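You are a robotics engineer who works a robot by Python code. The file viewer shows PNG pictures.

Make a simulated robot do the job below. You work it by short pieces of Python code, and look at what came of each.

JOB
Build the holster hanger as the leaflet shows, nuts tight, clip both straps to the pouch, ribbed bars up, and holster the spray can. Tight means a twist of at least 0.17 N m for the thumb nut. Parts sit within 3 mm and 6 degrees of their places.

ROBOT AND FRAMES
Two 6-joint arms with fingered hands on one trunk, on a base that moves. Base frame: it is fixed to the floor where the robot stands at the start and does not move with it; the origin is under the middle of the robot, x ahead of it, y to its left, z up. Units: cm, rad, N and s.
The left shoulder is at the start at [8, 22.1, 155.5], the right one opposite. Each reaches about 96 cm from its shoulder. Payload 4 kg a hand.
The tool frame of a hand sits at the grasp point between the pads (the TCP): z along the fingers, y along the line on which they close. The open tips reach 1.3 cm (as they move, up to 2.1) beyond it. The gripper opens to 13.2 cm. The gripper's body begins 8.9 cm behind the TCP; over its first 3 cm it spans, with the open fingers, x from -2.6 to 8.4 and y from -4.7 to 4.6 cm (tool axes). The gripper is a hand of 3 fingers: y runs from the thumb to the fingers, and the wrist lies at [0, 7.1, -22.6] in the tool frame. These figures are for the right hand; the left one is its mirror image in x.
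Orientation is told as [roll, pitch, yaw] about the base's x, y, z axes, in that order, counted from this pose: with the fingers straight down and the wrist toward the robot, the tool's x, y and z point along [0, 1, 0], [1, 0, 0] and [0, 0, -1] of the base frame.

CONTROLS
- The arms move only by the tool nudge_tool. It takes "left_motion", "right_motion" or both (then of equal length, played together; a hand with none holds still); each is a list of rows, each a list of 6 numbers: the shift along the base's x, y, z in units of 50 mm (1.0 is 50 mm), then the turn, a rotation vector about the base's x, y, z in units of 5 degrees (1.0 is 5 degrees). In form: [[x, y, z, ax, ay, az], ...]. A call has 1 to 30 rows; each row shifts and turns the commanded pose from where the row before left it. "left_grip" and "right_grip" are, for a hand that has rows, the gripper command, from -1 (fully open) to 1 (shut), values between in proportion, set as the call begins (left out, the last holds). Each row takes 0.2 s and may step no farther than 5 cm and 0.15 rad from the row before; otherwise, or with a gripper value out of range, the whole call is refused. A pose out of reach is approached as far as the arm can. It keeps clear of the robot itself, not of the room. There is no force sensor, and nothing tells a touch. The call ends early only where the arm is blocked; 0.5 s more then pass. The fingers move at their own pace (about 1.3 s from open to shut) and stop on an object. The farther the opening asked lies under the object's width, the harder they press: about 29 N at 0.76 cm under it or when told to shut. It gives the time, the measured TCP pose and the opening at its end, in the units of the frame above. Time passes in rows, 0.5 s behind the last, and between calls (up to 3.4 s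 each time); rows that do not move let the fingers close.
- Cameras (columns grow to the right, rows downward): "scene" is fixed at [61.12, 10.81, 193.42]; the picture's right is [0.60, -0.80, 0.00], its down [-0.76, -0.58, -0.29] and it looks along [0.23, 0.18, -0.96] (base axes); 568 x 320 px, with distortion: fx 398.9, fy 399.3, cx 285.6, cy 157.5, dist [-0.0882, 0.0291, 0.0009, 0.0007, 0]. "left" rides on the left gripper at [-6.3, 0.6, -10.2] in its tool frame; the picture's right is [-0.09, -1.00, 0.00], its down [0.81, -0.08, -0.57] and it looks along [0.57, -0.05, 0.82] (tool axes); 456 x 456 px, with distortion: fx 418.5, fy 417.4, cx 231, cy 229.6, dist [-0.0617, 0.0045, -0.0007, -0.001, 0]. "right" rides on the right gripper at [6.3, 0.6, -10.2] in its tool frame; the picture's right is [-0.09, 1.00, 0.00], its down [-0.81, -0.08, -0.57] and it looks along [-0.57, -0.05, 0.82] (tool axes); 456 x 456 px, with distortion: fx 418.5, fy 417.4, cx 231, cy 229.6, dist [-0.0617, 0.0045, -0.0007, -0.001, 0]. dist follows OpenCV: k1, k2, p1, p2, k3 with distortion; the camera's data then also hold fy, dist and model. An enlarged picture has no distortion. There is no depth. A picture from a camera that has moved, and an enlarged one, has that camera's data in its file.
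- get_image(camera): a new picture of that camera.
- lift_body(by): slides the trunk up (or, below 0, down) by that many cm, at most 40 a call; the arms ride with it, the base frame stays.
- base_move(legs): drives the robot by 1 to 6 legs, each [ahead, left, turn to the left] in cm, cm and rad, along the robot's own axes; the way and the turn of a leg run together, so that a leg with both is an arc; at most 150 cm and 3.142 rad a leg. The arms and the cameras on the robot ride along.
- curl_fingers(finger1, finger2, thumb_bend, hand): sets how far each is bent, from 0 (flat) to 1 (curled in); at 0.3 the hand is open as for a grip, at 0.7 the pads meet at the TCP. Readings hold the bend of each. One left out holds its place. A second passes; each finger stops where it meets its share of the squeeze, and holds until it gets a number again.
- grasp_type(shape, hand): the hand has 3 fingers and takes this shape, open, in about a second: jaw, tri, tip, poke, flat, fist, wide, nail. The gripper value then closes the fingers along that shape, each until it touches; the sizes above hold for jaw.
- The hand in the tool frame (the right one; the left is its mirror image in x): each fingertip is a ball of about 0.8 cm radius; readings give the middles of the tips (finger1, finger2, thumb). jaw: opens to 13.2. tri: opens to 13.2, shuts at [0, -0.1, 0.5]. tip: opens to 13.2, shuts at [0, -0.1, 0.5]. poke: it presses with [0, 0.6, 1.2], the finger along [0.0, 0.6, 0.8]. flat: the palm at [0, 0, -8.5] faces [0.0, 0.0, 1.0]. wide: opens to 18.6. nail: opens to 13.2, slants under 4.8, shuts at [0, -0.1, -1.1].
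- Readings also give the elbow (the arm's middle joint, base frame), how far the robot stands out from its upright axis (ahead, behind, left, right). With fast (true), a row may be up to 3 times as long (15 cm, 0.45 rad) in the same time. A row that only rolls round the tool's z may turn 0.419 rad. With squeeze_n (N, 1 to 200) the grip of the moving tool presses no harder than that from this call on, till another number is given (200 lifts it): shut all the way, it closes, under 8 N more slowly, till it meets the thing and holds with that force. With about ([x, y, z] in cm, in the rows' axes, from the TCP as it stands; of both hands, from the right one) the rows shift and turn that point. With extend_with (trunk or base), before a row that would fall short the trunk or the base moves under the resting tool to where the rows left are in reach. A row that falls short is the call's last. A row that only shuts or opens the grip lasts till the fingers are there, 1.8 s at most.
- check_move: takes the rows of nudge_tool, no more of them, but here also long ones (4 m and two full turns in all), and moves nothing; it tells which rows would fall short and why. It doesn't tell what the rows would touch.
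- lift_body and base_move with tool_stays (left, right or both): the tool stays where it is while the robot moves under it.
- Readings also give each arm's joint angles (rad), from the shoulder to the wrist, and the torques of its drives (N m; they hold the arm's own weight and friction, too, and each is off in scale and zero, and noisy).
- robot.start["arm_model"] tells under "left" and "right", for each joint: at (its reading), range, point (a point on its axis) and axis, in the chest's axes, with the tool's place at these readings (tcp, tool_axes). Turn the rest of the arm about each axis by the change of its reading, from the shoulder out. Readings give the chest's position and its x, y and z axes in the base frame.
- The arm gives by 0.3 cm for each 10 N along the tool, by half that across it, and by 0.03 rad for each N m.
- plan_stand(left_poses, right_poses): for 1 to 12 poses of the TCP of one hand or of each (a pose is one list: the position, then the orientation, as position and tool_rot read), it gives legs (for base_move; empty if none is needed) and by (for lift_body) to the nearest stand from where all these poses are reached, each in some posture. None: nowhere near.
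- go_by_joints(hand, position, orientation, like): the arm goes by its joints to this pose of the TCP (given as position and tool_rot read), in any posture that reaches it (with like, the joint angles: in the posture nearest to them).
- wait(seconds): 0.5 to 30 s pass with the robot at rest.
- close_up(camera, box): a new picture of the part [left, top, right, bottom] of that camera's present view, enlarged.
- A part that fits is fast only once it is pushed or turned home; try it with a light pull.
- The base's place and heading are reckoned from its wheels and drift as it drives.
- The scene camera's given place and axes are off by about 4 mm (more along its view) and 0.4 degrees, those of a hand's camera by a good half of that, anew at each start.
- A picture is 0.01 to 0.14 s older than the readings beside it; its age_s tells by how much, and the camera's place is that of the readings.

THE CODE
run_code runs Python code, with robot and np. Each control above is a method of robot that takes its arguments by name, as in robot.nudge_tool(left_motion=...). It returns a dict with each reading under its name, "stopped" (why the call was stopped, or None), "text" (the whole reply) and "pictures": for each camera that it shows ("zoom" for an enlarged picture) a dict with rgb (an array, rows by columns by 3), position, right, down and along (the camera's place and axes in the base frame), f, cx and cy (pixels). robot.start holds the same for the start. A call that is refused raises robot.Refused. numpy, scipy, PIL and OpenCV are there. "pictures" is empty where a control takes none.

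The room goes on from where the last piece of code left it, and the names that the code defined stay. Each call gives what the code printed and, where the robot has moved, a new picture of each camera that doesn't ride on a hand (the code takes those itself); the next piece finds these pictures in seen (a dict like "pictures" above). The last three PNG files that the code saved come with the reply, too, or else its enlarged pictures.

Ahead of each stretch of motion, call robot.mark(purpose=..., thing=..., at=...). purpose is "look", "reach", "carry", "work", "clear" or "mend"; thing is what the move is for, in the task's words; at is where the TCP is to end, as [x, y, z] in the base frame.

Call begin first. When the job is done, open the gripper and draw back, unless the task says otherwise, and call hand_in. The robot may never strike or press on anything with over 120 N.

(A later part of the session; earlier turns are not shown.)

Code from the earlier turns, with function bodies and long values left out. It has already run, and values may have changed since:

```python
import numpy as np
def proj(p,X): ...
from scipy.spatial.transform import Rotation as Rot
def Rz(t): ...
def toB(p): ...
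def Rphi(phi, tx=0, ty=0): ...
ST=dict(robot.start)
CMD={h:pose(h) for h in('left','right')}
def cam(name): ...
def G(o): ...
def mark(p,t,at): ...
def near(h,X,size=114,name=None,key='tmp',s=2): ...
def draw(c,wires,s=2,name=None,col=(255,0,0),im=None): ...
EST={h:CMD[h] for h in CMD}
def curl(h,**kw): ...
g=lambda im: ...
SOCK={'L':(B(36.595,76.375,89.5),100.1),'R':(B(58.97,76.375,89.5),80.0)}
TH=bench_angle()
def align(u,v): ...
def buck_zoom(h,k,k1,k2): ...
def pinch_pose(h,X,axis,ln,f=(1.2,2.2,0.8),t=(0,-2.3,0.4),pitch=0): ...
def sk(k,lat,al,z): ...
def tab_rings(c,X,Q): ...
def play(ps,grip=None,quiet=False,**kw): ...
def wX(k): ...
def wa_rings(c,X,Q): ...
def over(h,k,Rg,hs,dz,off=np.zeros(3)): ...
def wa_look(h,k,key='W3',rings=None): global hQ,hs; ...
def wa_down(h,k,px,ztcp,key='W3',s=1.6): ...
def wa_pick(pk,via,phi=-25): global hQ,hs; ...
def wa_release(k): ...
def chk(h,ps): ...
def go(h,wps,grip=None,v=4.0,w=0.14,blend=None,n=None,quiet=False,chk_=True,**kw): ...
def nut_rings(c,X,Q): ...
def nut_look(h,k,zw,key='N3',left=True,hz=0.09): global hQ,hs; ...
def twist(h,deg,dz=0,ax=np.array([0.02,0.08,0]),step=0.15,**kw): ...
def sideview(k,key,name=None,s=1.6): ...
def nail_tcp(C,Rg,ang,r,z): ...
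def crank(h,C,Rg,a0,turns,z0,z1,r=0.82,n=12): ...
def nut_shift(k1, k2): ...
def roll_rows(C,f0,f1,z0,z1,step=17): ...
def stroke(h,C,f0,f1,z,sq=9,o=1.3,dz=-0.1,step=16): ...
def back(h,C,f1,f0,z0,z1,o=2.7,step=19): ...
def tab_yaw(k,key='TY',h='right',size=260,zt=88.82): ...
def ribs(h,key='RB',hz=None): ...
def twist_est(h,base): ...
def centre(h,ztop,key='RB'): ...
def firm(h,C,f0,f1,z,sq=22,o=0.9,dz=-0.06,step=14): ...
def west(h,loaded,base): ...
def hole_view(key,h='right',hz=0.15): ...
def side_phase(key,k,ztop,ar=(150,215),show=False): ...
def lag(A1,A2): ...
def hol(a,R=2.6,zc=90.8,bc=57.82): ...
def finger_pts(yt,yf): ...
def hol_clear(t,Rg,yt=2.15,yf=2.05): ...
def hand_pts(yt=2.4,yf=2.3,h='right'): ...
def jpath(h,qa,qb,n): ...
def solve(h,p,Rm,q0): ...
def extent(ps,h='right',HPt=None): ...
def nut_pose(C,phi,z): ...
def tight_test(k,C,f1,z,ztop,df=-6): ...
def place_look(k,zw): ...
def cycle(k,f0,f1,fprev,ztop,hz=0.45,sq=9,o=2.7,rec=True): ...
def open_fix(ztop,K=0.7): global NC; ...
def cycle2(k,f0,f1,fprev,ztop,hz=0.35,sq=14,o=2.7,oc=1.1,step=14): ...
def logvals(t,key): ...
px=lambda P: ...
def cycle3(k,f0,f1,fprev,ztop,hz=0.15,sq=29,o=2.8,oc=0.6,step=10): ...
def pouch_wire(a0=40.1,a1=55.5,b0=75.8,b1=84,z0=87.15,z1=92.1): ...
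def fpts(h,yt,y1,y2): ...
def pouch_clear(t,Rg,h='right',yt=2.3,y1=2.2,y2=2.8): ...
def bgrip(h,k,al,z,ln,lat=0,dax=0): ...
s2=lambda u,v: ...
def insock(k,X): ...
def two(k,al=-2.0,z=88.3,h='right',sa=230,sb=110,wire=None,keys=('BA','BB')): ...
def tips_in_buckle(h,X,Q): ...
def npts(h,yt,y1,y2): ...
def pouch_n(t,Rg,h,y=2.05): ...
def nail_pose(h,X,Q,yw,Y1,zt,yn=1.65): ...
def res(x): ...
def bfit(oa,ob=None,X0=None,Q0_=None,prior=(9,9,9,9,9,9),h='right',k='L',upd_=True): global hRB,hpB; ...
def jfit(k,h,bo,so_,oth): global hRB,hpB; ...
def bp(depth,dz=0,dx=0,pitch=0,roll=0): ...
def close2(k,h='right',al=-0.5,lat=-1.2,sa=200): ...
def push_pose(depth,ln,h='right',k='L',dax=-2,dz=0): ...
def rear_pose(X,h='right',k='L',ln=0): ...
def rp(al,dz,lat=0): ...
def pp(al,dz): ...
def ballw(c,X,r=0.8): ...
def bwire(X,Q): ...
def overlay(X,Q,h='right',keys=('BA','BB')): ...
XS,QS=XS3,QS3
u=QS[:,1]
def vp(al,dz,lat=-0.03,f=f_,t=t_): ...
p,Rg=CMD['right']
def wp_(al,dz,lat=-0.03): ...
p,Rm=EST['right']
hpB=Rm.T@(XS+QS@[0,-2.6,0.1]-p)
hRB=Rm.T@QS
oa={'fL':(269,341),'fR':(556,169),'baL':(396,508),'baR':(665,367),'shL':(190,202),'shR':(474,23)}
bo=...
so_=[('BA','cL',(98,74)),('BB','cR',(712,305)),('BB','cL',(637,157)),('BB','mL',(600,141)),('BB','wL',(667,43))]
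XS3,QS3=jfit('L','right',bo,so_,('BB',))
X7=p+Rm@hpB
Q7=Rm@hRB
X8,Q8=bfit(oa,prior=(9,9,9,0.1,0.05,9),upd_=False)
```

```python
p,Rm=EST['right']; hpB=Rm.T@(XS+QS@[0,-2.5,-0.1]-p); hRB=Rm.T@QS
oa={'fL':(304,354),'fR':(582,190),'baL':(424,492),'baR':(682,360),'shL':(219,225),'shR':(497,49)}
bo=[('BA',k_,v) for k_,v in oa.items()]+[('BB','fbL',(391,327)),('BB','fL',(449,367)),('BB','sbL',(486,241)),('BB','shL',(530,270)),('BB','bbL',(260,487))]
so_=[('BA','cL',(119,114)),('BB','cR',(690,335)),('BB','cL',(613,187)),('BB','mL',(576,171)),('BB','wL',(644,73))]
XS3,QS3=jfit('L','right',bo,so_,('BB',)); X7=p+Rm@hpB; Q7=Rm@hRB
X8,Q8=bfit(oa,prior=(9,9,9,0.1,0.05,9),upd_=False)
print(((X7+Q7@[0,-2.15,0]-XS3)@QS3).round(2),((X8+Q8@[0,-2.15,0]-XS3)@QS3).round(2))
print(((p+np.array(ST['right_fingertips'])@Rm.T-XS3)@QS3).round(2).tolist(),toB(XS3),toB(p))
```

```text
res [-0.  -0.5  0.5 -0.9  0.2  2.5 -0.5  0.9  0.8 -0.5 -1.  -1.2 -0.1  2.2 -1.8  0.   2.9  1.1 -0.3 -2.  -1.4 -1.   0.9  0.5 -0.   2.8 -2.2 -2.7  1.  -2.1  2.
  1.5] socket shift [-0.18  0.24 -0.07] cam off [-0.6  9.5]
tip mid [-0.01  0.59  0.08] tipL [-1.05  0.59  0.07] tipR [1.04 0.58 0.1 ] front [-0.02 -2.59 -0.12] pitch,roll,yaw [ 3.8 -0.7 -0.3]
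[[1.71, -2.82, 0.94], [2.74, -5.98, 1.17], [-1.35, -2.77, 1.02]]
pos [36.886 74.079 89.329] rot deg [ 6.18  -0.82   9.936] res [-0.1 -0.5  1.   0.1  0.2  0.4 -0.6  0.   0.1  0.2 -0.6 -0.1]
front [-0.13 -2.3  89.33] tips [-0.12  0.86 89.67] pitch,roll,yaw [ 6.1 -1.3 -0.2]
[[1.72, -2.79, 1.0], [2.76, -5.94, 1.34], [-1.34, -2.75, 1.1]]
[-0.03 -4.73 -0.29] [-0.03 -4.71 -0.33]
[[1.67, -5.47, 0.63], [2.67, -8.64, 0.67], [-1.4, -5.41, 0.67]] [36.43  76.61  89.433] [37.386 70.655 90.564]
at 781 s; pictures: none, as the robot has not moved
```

```python
def onplane(c,uv,X0,n,off=(0,0)):
    q=np.array(s2(*uv))-np.array(off)*c['f']/1000
    d=np.array(c['right'])*(q[0]-c['cx'])/c['f']+np.array(c['down'])*(q[1]-c['cy'])/c['f']+np.array(c['along']); C=np.array(c['position'])
    return C+d*((X0-C)@n)/(d@n)
cB=cam('BB'); cA=cam('BA')
for lat,L in((-1.3,[(225,645),(236,690),(247,725),(258,770),(265,810),(270,890)]),(1.25,[(323,700),(324,740),(335,790),(348,840),(362,908)])):
    for uv in L:
        P=onplane(cB,uv,XS3+QS3[:,0]*lat,QS3[:,0],(-0.6,9.5)); print(lat,((P-XS3)@QS3).round(2),((P-X7)@Q7).round(2),((proj(cA,P)+.5)*2-.5).round())
near('left',sk('L',-0.5,-5.2,89.4),70,key='CB'); c=cam('CB'); c['rgb']=g(c['rgb']); draw(c,[],s=2,name='b.png')
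near('right',sk('L',0,-5.2,89.4),170,key='CA'); c=cam('CA'); c['rgb']=g(c['rgb']); draw(c,[],s=2,name='a.png');
```

```text
-1.3 [-1.3  -6.21 -0.09] [-1.26 -3.62  0.31] [522. 580.]
-1.3 [-1.3  -6.54  0.36] [-1.25 -3.92  0.78] [535. 620.]
-1.3 [-1.3  -6.77  0.72] [-1.24 -4.12  1.15] [545. 651.]
-1.3 [-1.3  -7.08  1.15] [-1.24 -4.4   1.6 ] [558. 692.]
-1.3 [-1.3  -7.36  1.5 ] [-1.23 -4.67  1.97] [570. 728.]
-1.3 [-1.3  -7.97  2.1 ] [-1.22 -5.23  2.61] [597. 798.]
1.25 [ 1.25 -5.82 -0.34] [ 1.29 -3.23  0.  ] [695. 448.]
1.25 [ 1.25 -6.18 -0.01] [ 1.29 -3.58  0.35] [712. 486.]
1.25 [ 1.25 -6.57  0.49] [ 1.3  -3.93  0.88] [732. 533.]
1.25 [ 1.25 -6.94  1.  ] [ 1.31 -4.26  1.41] [751. 581.]
1.25 [ 1.25 -7.45  1.64] [ 1.32 -4.73  2.08] [779. 648.]
at 781 s; pictures: b.png, a.png
```

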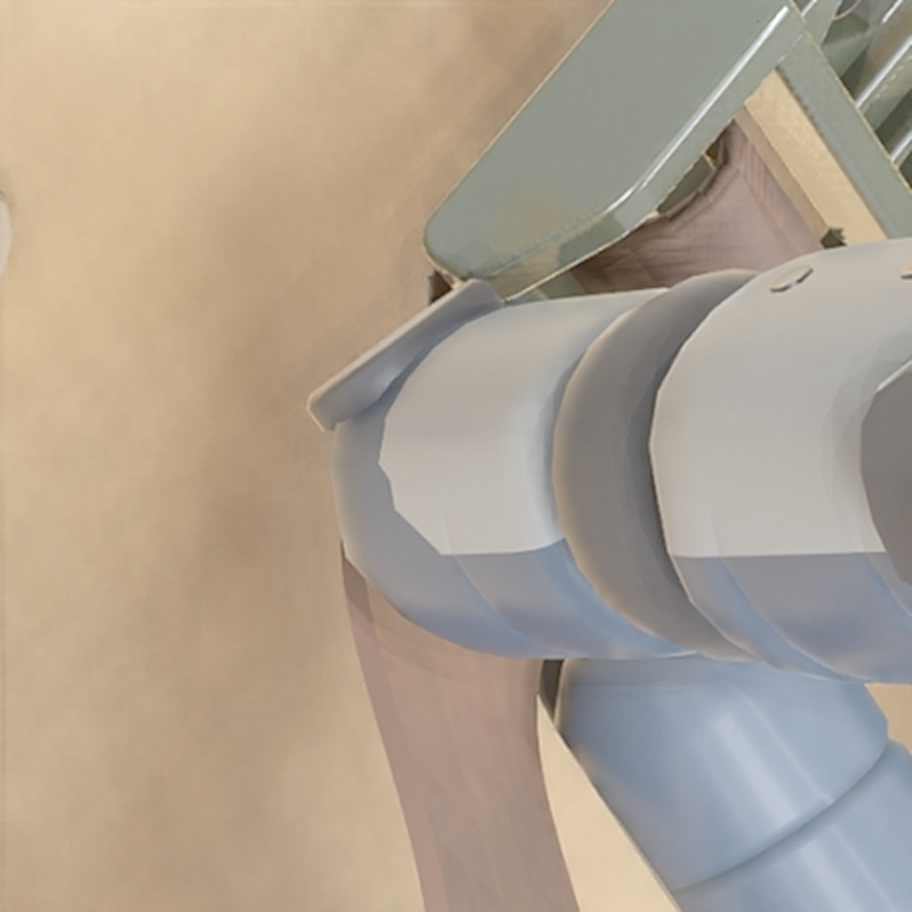

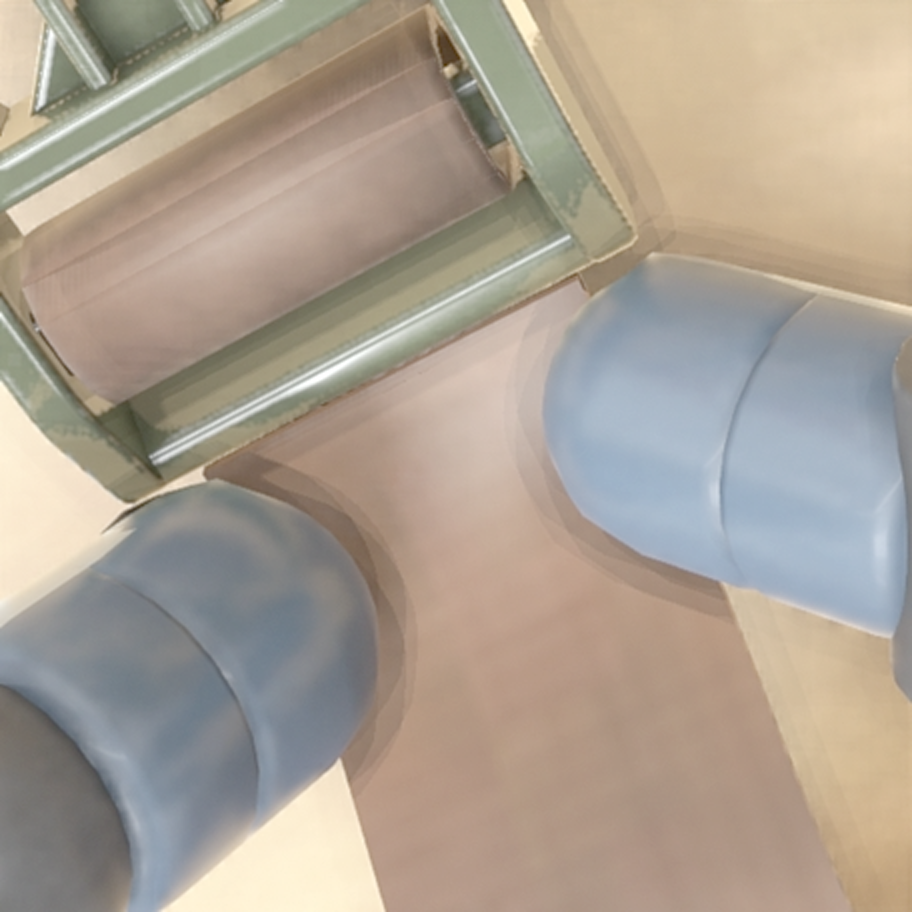

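```python
mark('mend','left buckle',rp(-5.45,-0.2)[0])
curl('right',finger1=0.608,thumb_bend=0.608)
go('right',[rp(-5.42,-0.2,-0.03)],v=0.5,w=0.06,blend=0)
two('L',al=-2.8,z=89.3,sa=330,sb=140)
```

```text
open 3.7 bend [0.6, 0.53, 0.6] tips [[1.21, 2.38, 0.49], [-1.25, 3.62, 0.53], [0.01, -2.64, 0.4]]
right at [37.442 70.577 89.642] phi -7.9 miss [ 0.03   0.072 -0.013] (cam-tcp [-0.173  0.123 -0.097] ) rot [-0.003  0.    -0.   ] open 3.64 chest 146.65
[[1.21, 2.38, 0.49], [-1.25, 3.62, 0.53], [0.01, -2.64, 0.4]] [-1.2, 17.75, -0.03, 9.51, 0.55, 0.24, 0.5]
at 783 s; pictures: scene, a.png, b.png
```

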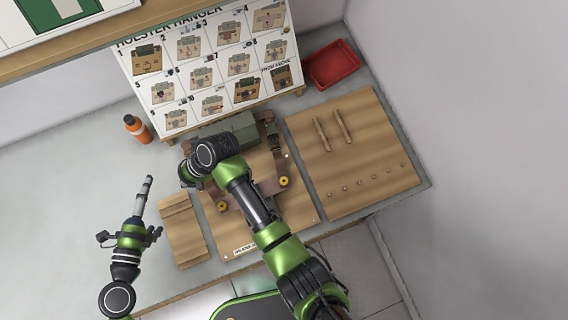

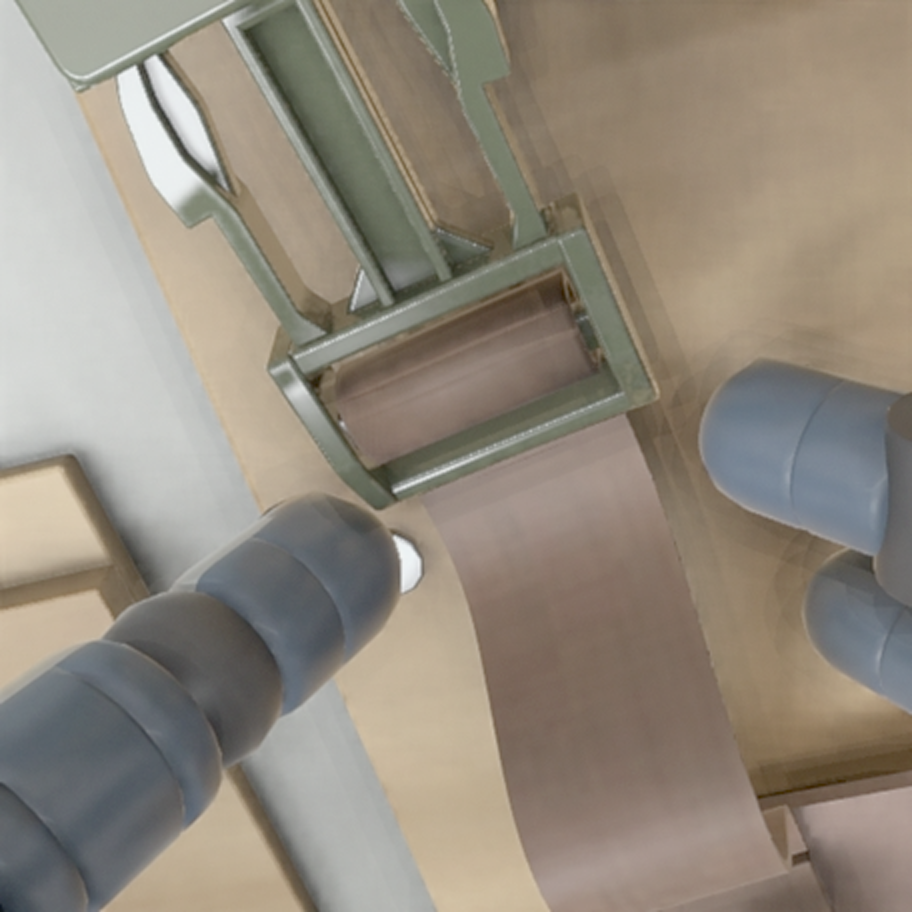

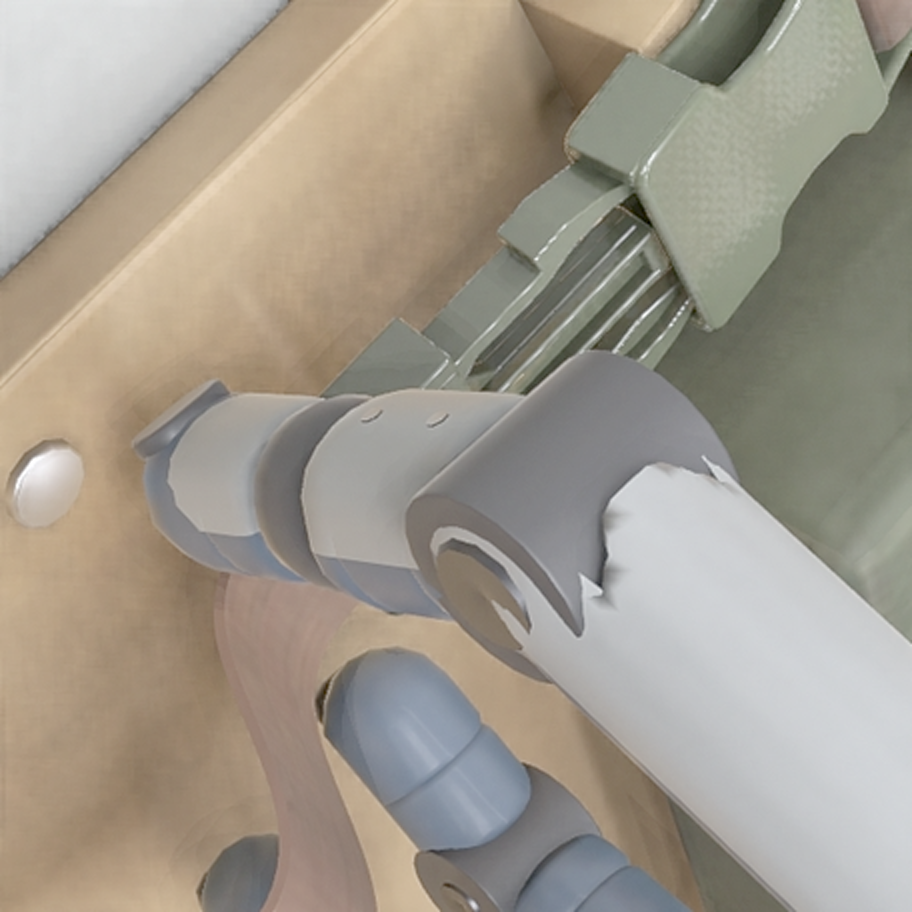

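```python
p,Rm=EST['right']; hpB=Rm.T@(XS+QS@[0,-2.6,-0.3]-p); hRB=Rm.T@QS
oa={'fL':(270,372),'fR':(581,225),'baL':(380,510),'baR':(659,398),'shL':(186,227),'shR':(508,74)}
bo=[('BA',k_,v) for k_,v in oa.items()]+[('BB','fbL',(400,317)),('BB','fL',(455,360)),('BB','sbL',(498,232)),('BB','shL',(540,263))]
so_=[('BA','cL',(78,84)),('BB','cR',(715,327)),('BB','cL',(638,179)),('BB','mL',(601,163)),('BB','wL',(668,66))]
XS3,QS3=jfit('L','right',bo,so_,('BB',)); X7=p+Rm@hpB; Q7=Rm@hRB
X8,Q8=bfit(oa,prior=(9,9,9,0.1,0.05,9),upd_=False)
print(((X7+Q7@[0,-2.15,0]-XS3)@QS3).round(2),((X8+Q8@[0,-2.15,0]-XS3)@QS3).round(2))
print(((p+np.array(ST['right_fingertips'])@Rm.T-XS3)@QS3).round(2).tolist(),toB(XS3),toB(p))
cB=cam('BB'); cA=cam('BA')
for lat,L in((-1.3,[(218,585),(215,625),(230,680),(255,740),(275,810)]),(1.25,[(360,603),(330,640),(315,690),(330,760),(360,840)])):
    for uv in L:
        P=onplane(cB,uv,XS3+QS3[:,0]*lat,QS3[:,0],(2,7)); print(lat,((P-XS3)@QS3).round(2),((P-X7)@Q7).round(2),((proj(cA,P)+.5)*2-.5).round())
```

```text
res [-1.4 -2.2  1.  -0.5 -0.6  2.2  0.2  0.6  0.8  0.9 -0.9 -1.5 -1.1  0.4 -3.8 -0.6  3.7  1.9 -0.1 -0.3  1.2  0.9  0.2  2.3 -2.1 -2.9  1.1 -2.4  2.   1.5] socket shift [-0.14  0.14 -0.02] cam off [-0.2  5.9]
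tip mid [-0.06  0.47  0.14] tipL [-1.1   0.47  0.14] tipR [0.99 0.47 0.14] front [-0.06 -2.67 -0.34] pitch,roll,yaw [ 8.7 -0.2 -0. ]
[[2.6, -2.9, 0.51], [3.01, -5.59, 0.9], [-2.54, -2.47, 0.45]]
pos [36.89  73.874 89.119] rot deg [ 9.913  0.252 10.338] res [-1.1 -2.2  1.1  0.3 -0.4  0.7  0.1 -0.2  0.8  1.7 -0.7 -0.3]
front [-0.16 -2.51 89.12] tips [-0.18  0.63 89.66] pitch,roll,yaw [ 9.9 -0.6  0.2]
[[2.6, -2.88, 0.56], [3.01, -5.57, 1.0], [-2.54, -2.46, 0.53]]
[-0.06 -4.79 -0.68] [-0.05 -4.79 -0.73]
[[2.54, -5.61, -0.28], [2.95, -8.33, -0.3], [-2.6, -5.17, -0.29]] [36.464 76.508 89.48 ] [37.442 70.577 89.642]
-1.3 [-1.3  -5.95 -0.89] [-1.24 -3.33 -0.02] [462. 565.]
-1.3 [-1.3  -6.32 -0.6 ] [-1.24 -3.65  0.31] [474. 602.]
-1.3 [-1.3  -6.7  -0.04] [-1.24 -3.94  0.93] [487. 655.]
-1.3 [-1.3  -7.06  0.65] [-1.24 -4.19  1.66] [499. 714.]
-1.3 [-1.3  -7.52  1.34] [-1.24 -4.54  2.42] [515. 784.]
1.25 [ 1.25 -4.91 -1.01] [ 1.3  -2.32 -0.31] [630. 401.]
1.25 [ 1.25 -5.45 -1.03] [ 1.31 -2.86 -0.25] [648. 442.]
1.25 [ 1.25 -6.02 -0.78] [ 1.31 -3.38  0.08] [668. 494.]
1.25 [ 1.25 -6.57 -0.07] [ 1.31 -3.81  0.87] [692. 566.]
1.25 [ 1.25 -7.1   0.85] [ 1.31 -4.2   1.86] [719. 650.]
at 783 s; pictures: none, as the robot has not moved
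```

```python
go('right',[rp(-5.42,-0.64,-0.06)],v=0.5,blend=0)
curl('right',finger1=0.64,thumb_bend=0.642)
T=np.array(ST['right_fingertips']); print(np.linalg.norm(T[0]-T[2])/2)
two('L',al=-2.8,z=89.3,sa=330,sb=140)
```

```text
right at [37.392 70.552 89.209] phi -7.8 miss [-0.074 -0.024  0.025] (cam-tcp [-0.033  0.052  0.079] ) rot [-0.004  0.     0.002] open 3.64 chest 146.65
open 2.58 bend [0.63, 0.53, 0.62] tips [[1.21, 2.0, 0.57], [-1.25, 3.62, 0.53], [-0.03, -1.95, 0.25]]
2.076204469699456
[[1.21, 2.0, 0.57], [-1.25, 3.62, 0.53], [-0.03, -1.95, 0.25]] [-1.46, 18.52, 0.65, 8.68, 0.45, 0.49, 0.45]
at 785 s; pictures: scene, a.png, b.png
```

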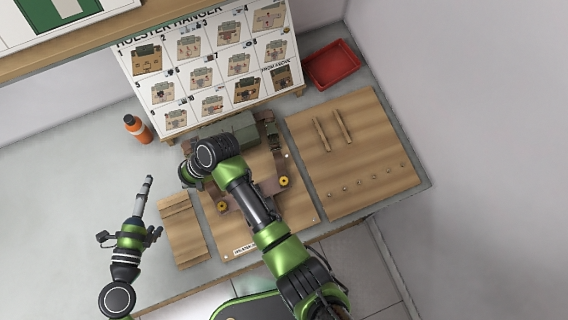

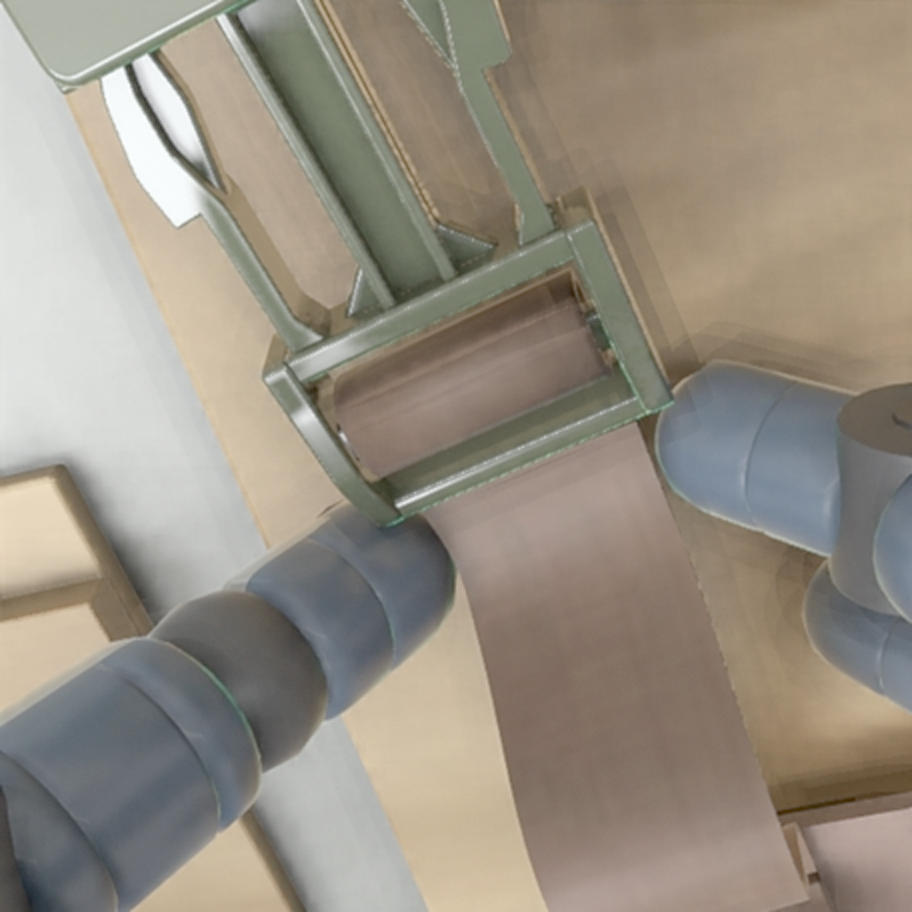

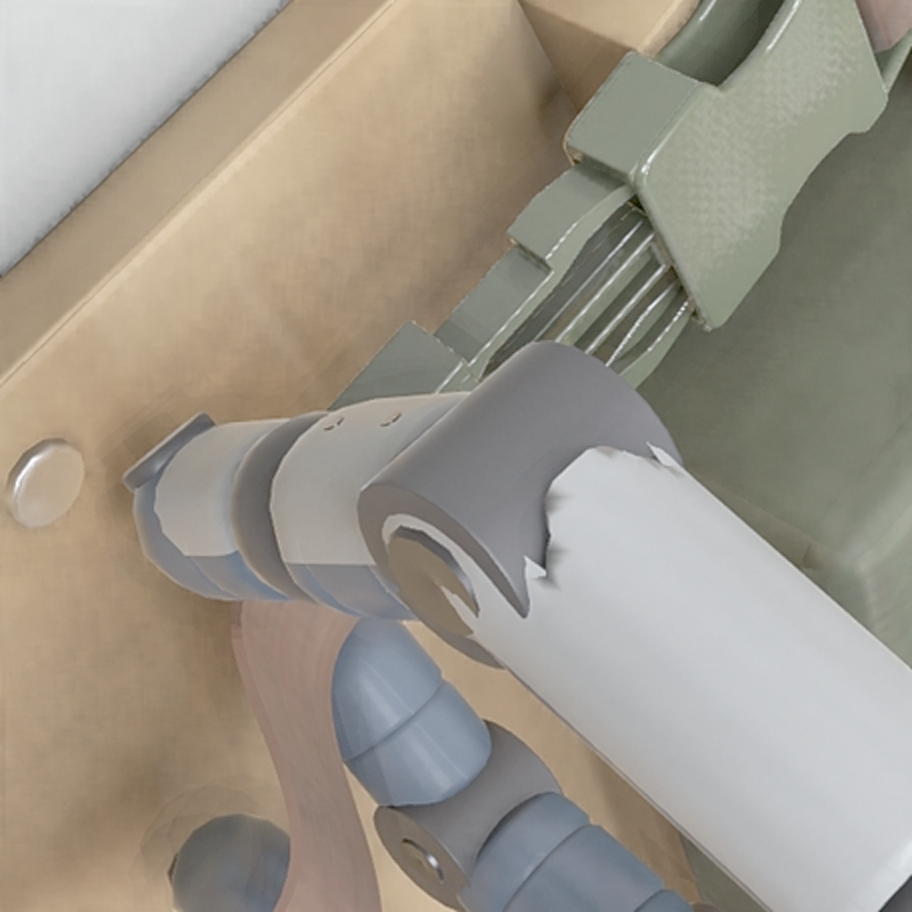

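```python
p,Rm=EST['right']; hpB=Rm.T@(XS+QS@[0,-2.6,-0.3]-p); hRB=Rm.T@QS
oa={'fL':(263,379),'fR':(590,219),'baL':(385,529),'baR':(676,404),'shL':(178,227),'shR':(511,61)}
bo=[('BA',k_,v) for k_,v in oa.items()]+[('BB','fbL',(412,320)),('BB','fL',(468,364)),('BB','sbL',(507,233)),('BB','shL',(551,266))]
so_=[('BA','cL',(66,84)),('BB','cR',(715,327)),('BB','cL',(638,179)),('BB','mL',(601,163)),('BB','wL',(668,66))]
XS3,QS3=jfit('L','right',bo,so_,('BB',)); X7=p+Rm@hpB; Q7=Rm@hRB
X8,Q8=bfit(oa,prior=(9,9,9,0.1,0.05,9),upd_=False)
print(((X7+Q7@[0,-2.15,0]-XS3)@QS3).round(2),((X8+Q8@[0,-2.15,0]-XS3)@QS3).round(2))
print(((p+np.array(ST['right_fingertips'])@Rm.T-XS3)@QS3).round(2).tolist(),toB(XS3),toB(p))
```

```text
res [ 0.1 -1.5  1.4 -0.1 -1.5  1.2 -0.5  0.7 -0.1  1.4 -0.4 -2.2 -1.2  1.4 -3.2 -0.7  3.6  2.1 -0.5 -1.5  1.2  0.9  0.2  2.3 -2.  -3.   1.2 -2.4  2.   1.5] socket shift [-0.13  0.16 -0.05] cam off [0.6 6.3]
tip mid [-0.06  0.55  0.15] tipL [-1.1   0.53  0.16] tipR [0.99 0.57 0.14] front [-0.01 -2.61 -0.23] pitch,roll,yaw [6.9 0.5 1. ]
[[2.08, -2.99, -0.14], [2.8, -5.81, 0.27], [-2.07, -2.84, 0.04]]
pos [36.935 73.957 89.175] rot deg [ 7.336  0.522 11.408] res [ 0.5 -1.6  1.2  0.5 -0.9  0.1 -0.5  0.5  0.3  1.9 -0.7 -1.2]
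front [-0.1  -2.43 89.17] tips [-0.17  0.72 89.58] pitch,roll,yaw [ 7.3 -0.2  1.3]
[[2.07, -2.98, -0.12], [2.79, -5.81, 0.31], [-2.07, -2.82, 0.11]]
[ 0.03 -4.74 -0.51] [ 0.03 -4.74 -0.55]
[[2.12, -5.52, -0.76], [2.89, -8.36, -0.7], [-2.03, -5.46, -0.53]] [36.473 76.527 89.447] [37.392 70.552 89.209]
at 785 s; pictures: none, as the robot has not moved
```

```python
mark('work','left buckle',rp(-2.5,0)[0])
base_t=np.array(ST['right_joint torques'])
go('right',[rp(-5.2,-0.35,-0.08),rp(-4.95,-0.12,-0.1),rp(-4.6,-0.08,-0.1)],v=0.25,blend=0)
T=np.array(ST['right_fingertips']); print(np.linalg.norm(T[0]-T[2])/2)
two('L',al=-2.4,z=89.5,sa=330,sb=140)
print(west('right',ST['right_joint torques'],base_t),ST['right_bend'])
```

```text
sim right rows 5 worst 0.01 margin 0.59 jump 0.03 q [-0.372  0.432  0.     1.195  0.645 -1.409  1.862]
right at [37.247 71.353 89.74 ] phi -8.0 miss [ 0.137 -0.016 -0.121] (cam-tcp [-0.113  0.159  0.027] ) rot [-0.004 -0.    -0.001] open 2.82 chest 146.66
2.1626372788796555
[[1.18, 1.76, 0.51], [-1.25, 3.62, 0.53], [0.0, -2.4, 0.41]] [-1.87, 19.14, 0.51, 9.82, 0.79, 0.43, 0.31]
[-0.29 -0.62 -2.05  0.02  0.02 -0.19] [0.64, 0.53, 0.61]
at 787 s; pictures: scene, a.png, b.png
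```

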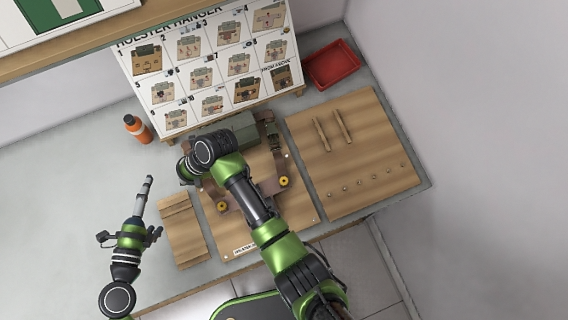

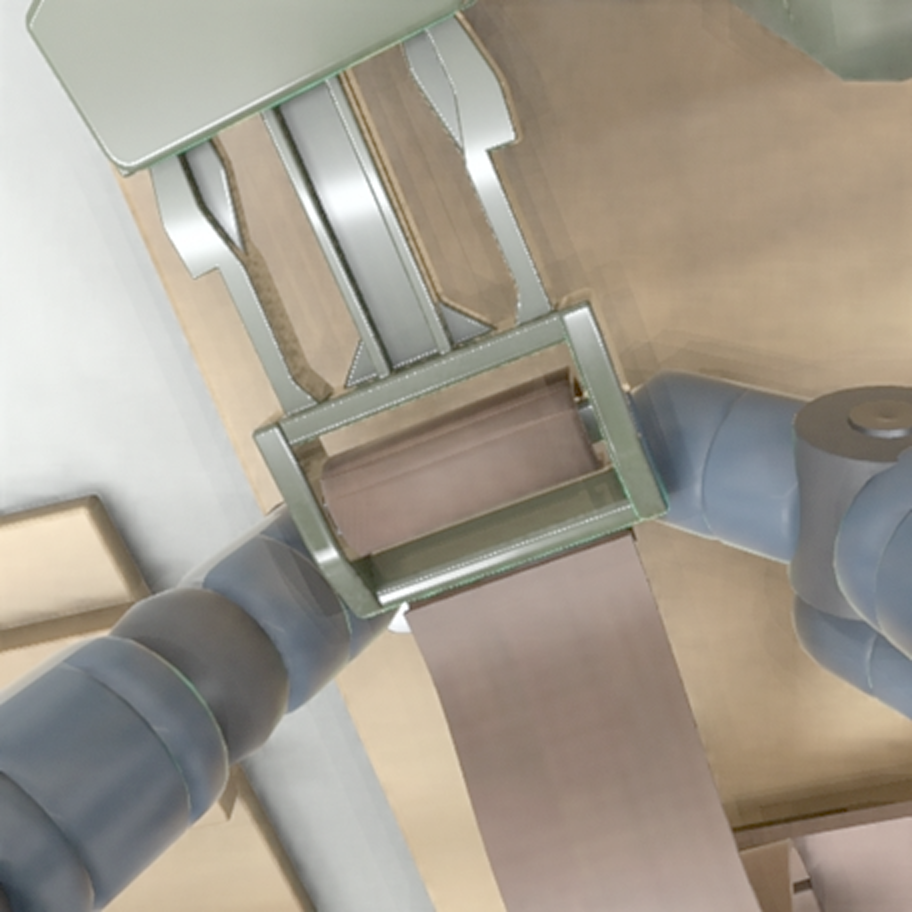

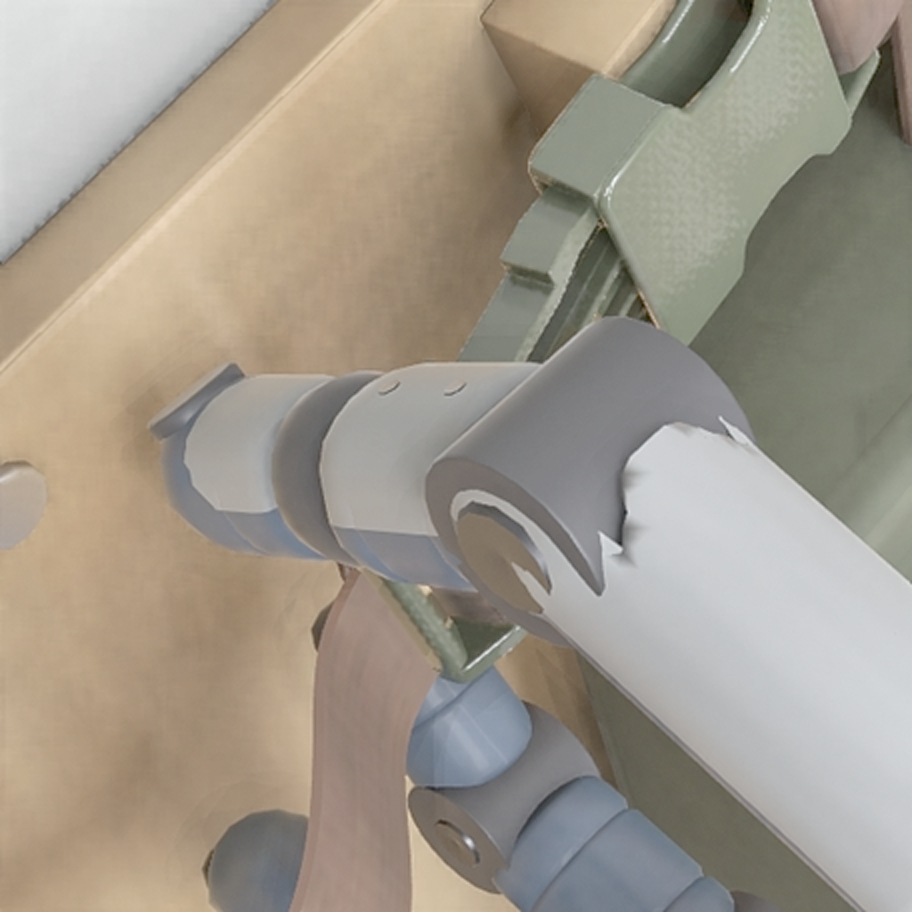

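```python
p,Rm=EST['right']; hpB=Rm.T@(XS+QS@[0,-2.4,0.3]-p); hRB=Rm.T@QS
oa={'fL':(254,435),'fR':(587,302),'baL':(361,620),'baR':(668,513),'shL':(191,279),'shR':(517,139)}
bo=[('BA',k_,v) for k_,v in oa.items()]+[('BB','sbL',(501,260)),('BB','shL',(552,279)),('BB','baR',(460,684))]
so_=[('BA','cL',(127,168)),('BA','cR',(468,2)),('BB','cL',(602,202)),('BB','mL',(565,187)),('BB','wL',(633,90))]
XS3,QS3=jfit('L','right',bo,so_,('BB',)); X7=p+Rm@hpB; Q7=Rm@hRB
X8,Q8=bfit(oa,prior=(9,9,9,0.1,0.05,9),upd_=False)
print(((X7+Q7@[0,-2.15,0]-XS3)@QS3).round(2),((X8+Q8@[0,-2.15,0]-XS3)@QS3).round(2))
print(((p+np.array(ST['right_fingertips'])@Rm.T-XS3)@QS3).round(2).tolist(),toB(XS3),toB(p))
overlay(X7,Q7)
```

```text
res [ 0.4 -0.3  0.4 -0.8 -1.3 -0.3 -1.7 -2.5  0.2  1.4  0.3  0.6  1.5  0.6 -1.2 -1.5 -0.1  3.5 -1.8  3.7  3.6 -2.2 -2.5 -2.1  0.6 -2.   1.7  1.3] socket shift [-0.25  0.16 -0.01] cam off [-0.5  8.7]
tip mid [ 0.    0.68 -0.09] tipL [-1.03  0.71 -0.06] tipR [ 1.05  0.64 -0.12] front [-0.09 -2.46  0.42] pitch,roll,yaw [-9.2  1.6 -1.9]
[[2.2, -2.02, -0.89], [3.32, -4.84, -1.3], [-2.12, -1.99, -0.99]]
pos [36.724 74.122 89.993] rot deg [-9.504 -1.894  8.557] res [ 0.2 -0.5  0.4 -0.1 -0.7 -0.  -0.  -0.   0.1  0.9 -0.1 -0.3]
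front [-0.28 -2.23 89.99] tips [-0.19  0.9  89.46] pitch,roll,yaw [-9.6 -1.2 -1.4]
[[2.12, -2.03, -1.12], [3.21, -4.85, -1.61], [-2.21, -1.99, -1.01]]
[-0.15 -4.59  0.74] [-0.11 -4.56  0.87]
[[2.02, -4.67, -0.22], [3.05, -7.56, -0.21], [-2.3, -4.52, -0.2]] [36.356 76.532 89.485] [37.247 71.353 89.74 ]
at 787 s; pictures: a.png, b.png
```

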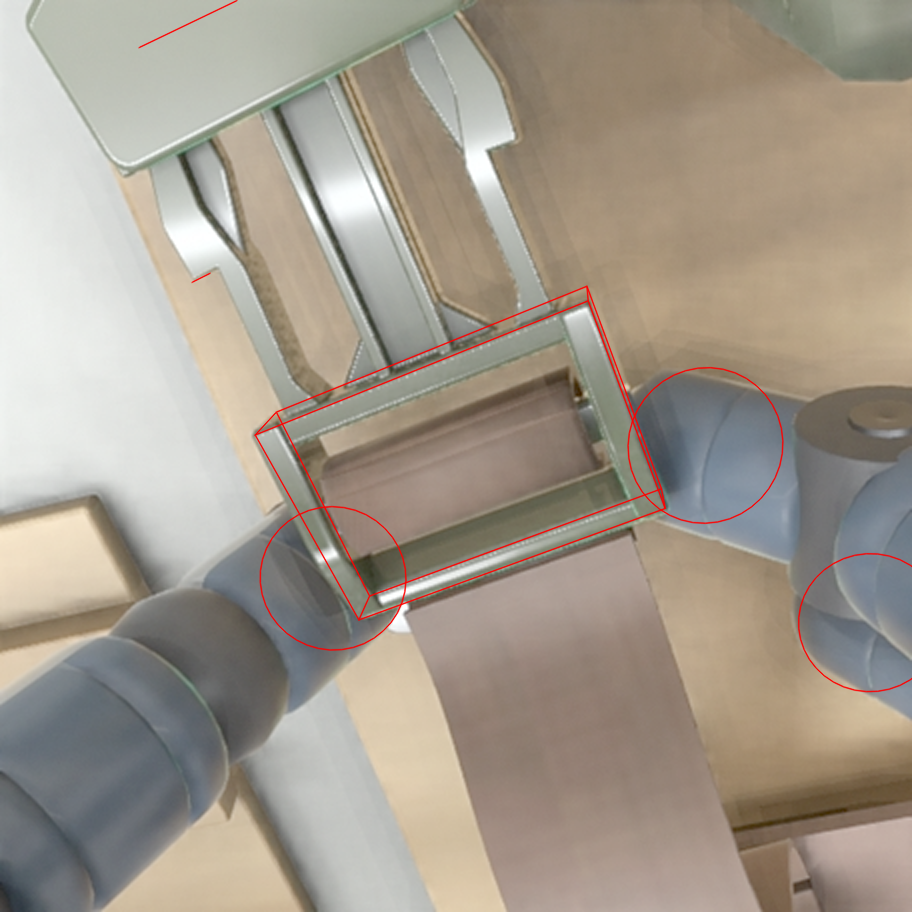

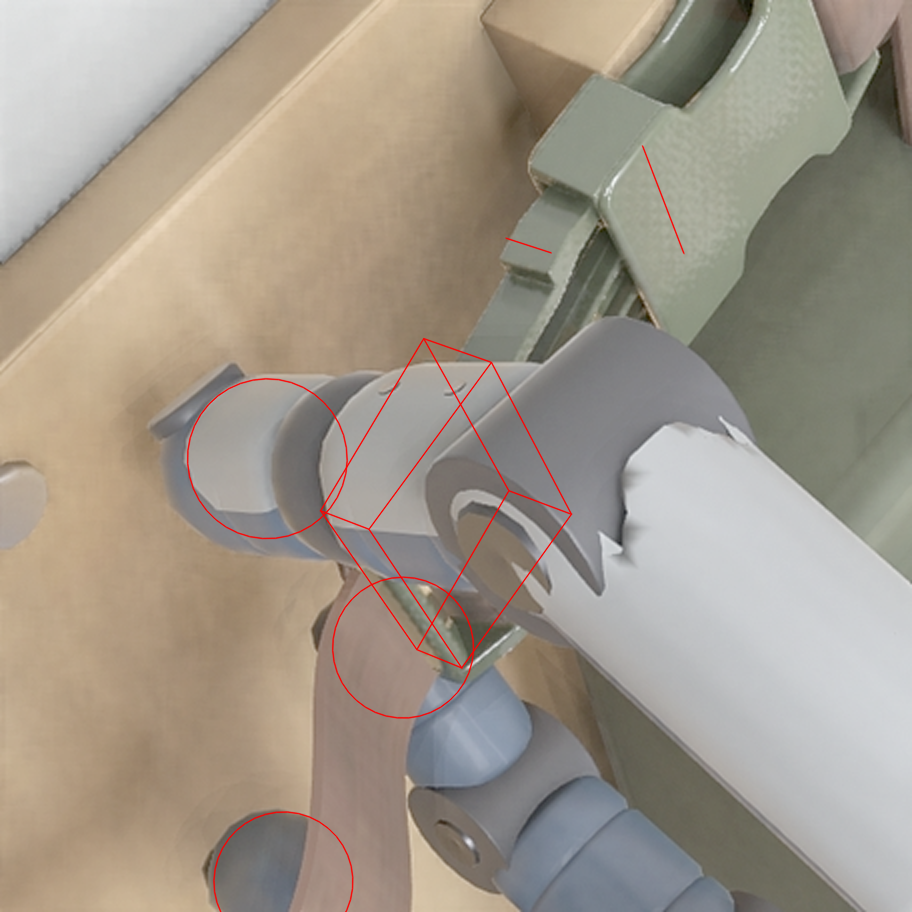

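```python
def tri_pose(h,k,depth,side,Ym=-1.34,ln=0,dz=0,yaw=0,roll=0,X0=None,Q0=None,lat=0):
    """three-finger grip across the frame; side=+1: fingers on the buckle's +X side"""
    if X0 is None: X0=SOCK[k][0]; Q0=Rz(TH+np.radians(SOCK[k][1]-90))
    ax=np.degrees(np.arctan2(*toB(Q0[:,1])[1::-1]))
    Rg=Rphi(ax-90*side+yaw); Rg=Rot.from_rotvec(Q0[:,0]*np.radians(ln)).as_matrix()@Rot.from_rotvec(Q0[:,1]*np.radians(roll)).as_matrix()@Rg
    C=X0+Q0@np.array([lat,depth-3.18+Ym,dz]); return C-Rg@np.array([0,-0.05,0.46]),Rg
for h,k,side in(('right','L',1),('left','L',-1),('right','R',1)):
    print(h,k,side)
    for ln in(0,8,12,16):
        for yaw in ((0,) if side==1 and k=='L' else (0,-6 if k=='L' else 6)):
            print(' ',ln,yaw,[pouch_clear(*tri_pose(h,k,d,side,ln=ln,yaw=yaw),h=h,yt=2.35,y1=2.3,y2=2.2) for d in(0.6,1.2,1.8,2.2,2.6,3.18)])
print(toB(tri_pose('left','L',2,-1,ln=12)[1][:,2]))
print(SOCK['L'][0]-SOCK['R'][0],toB(SOCK['L'][0]),toB(SOCK['R'][0]))
```

```text
right L 1
  0 0 [0.34, -0.24, -0.82, -1.18, -1.47, -1.49]
  8 0 [0.62, 0.04, -0.53, -0.9, -1.23, -1.43]
  12 0 [0.74, 0.17, -0.4, -0.77, -1.1, -1.4]
  16 0 [0.85, 0.28, -0.27, -0.64, -0.98, -1.33]
left L -1
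  0 0 [1.55, 0.97, 0.38, -0.0, -0.39, -0.92]
  0 -6 [1.97, 1.38, 0.79, 0.4, 0.01, -0.54]
  8 0 [1.83, 1.24, 0.65, 0.26, -0.13, -0.68]
  8 -6 [2.19, 1.61, 1.03, 0.64, 0.26, -0.3]
  12 0 [1.93, 1.35, 0.77, 0.38, -0.0, -0.56]
  12 -6 [2.28, 1.7, 1.12, 0.74, 0.36, -0.18]
  16 0 [2.03, 1.44, 0.87, 0.49, 0.11, -0.43]
  16 -6 [2.36, 1.78, 1.2, 0.82, 0.45, -0.08]
right R 1
  0 0 [1.56, 0.98, 0.39, 0.01, -0.38, -0.92]
  0 6 [1.98, 1.39, 0.8, 0.41, 0.02, -0.53]
  8 0 [1.84, 1.25, 0.66, 0.27, -0.12, -0.67]
  8 6 [2.2, 1.62, 1.04, 0.65, 0.27, -0.29]
  12 0 [1.94, 1.36, 0.78, 0.39, 0.01, -0.55]
  12 6 [2.29, 1.71, 1.13, 0.75, 0.37, -0.17]
  16 0 [2.04, 1.45, 0.88, 0.5, 0.12, -0.43]
  16 6 [2.38, 1.79, 1.21, 0.83, 0.46, -0.07]
[-0.036  0.205 -0.978]
[-19.583  10.824   0.   ] [36.607 76.369 89.5  ] [58.982 76.366 89.5  ]
at 787 s; pictures: none, as the robot has not moved
```

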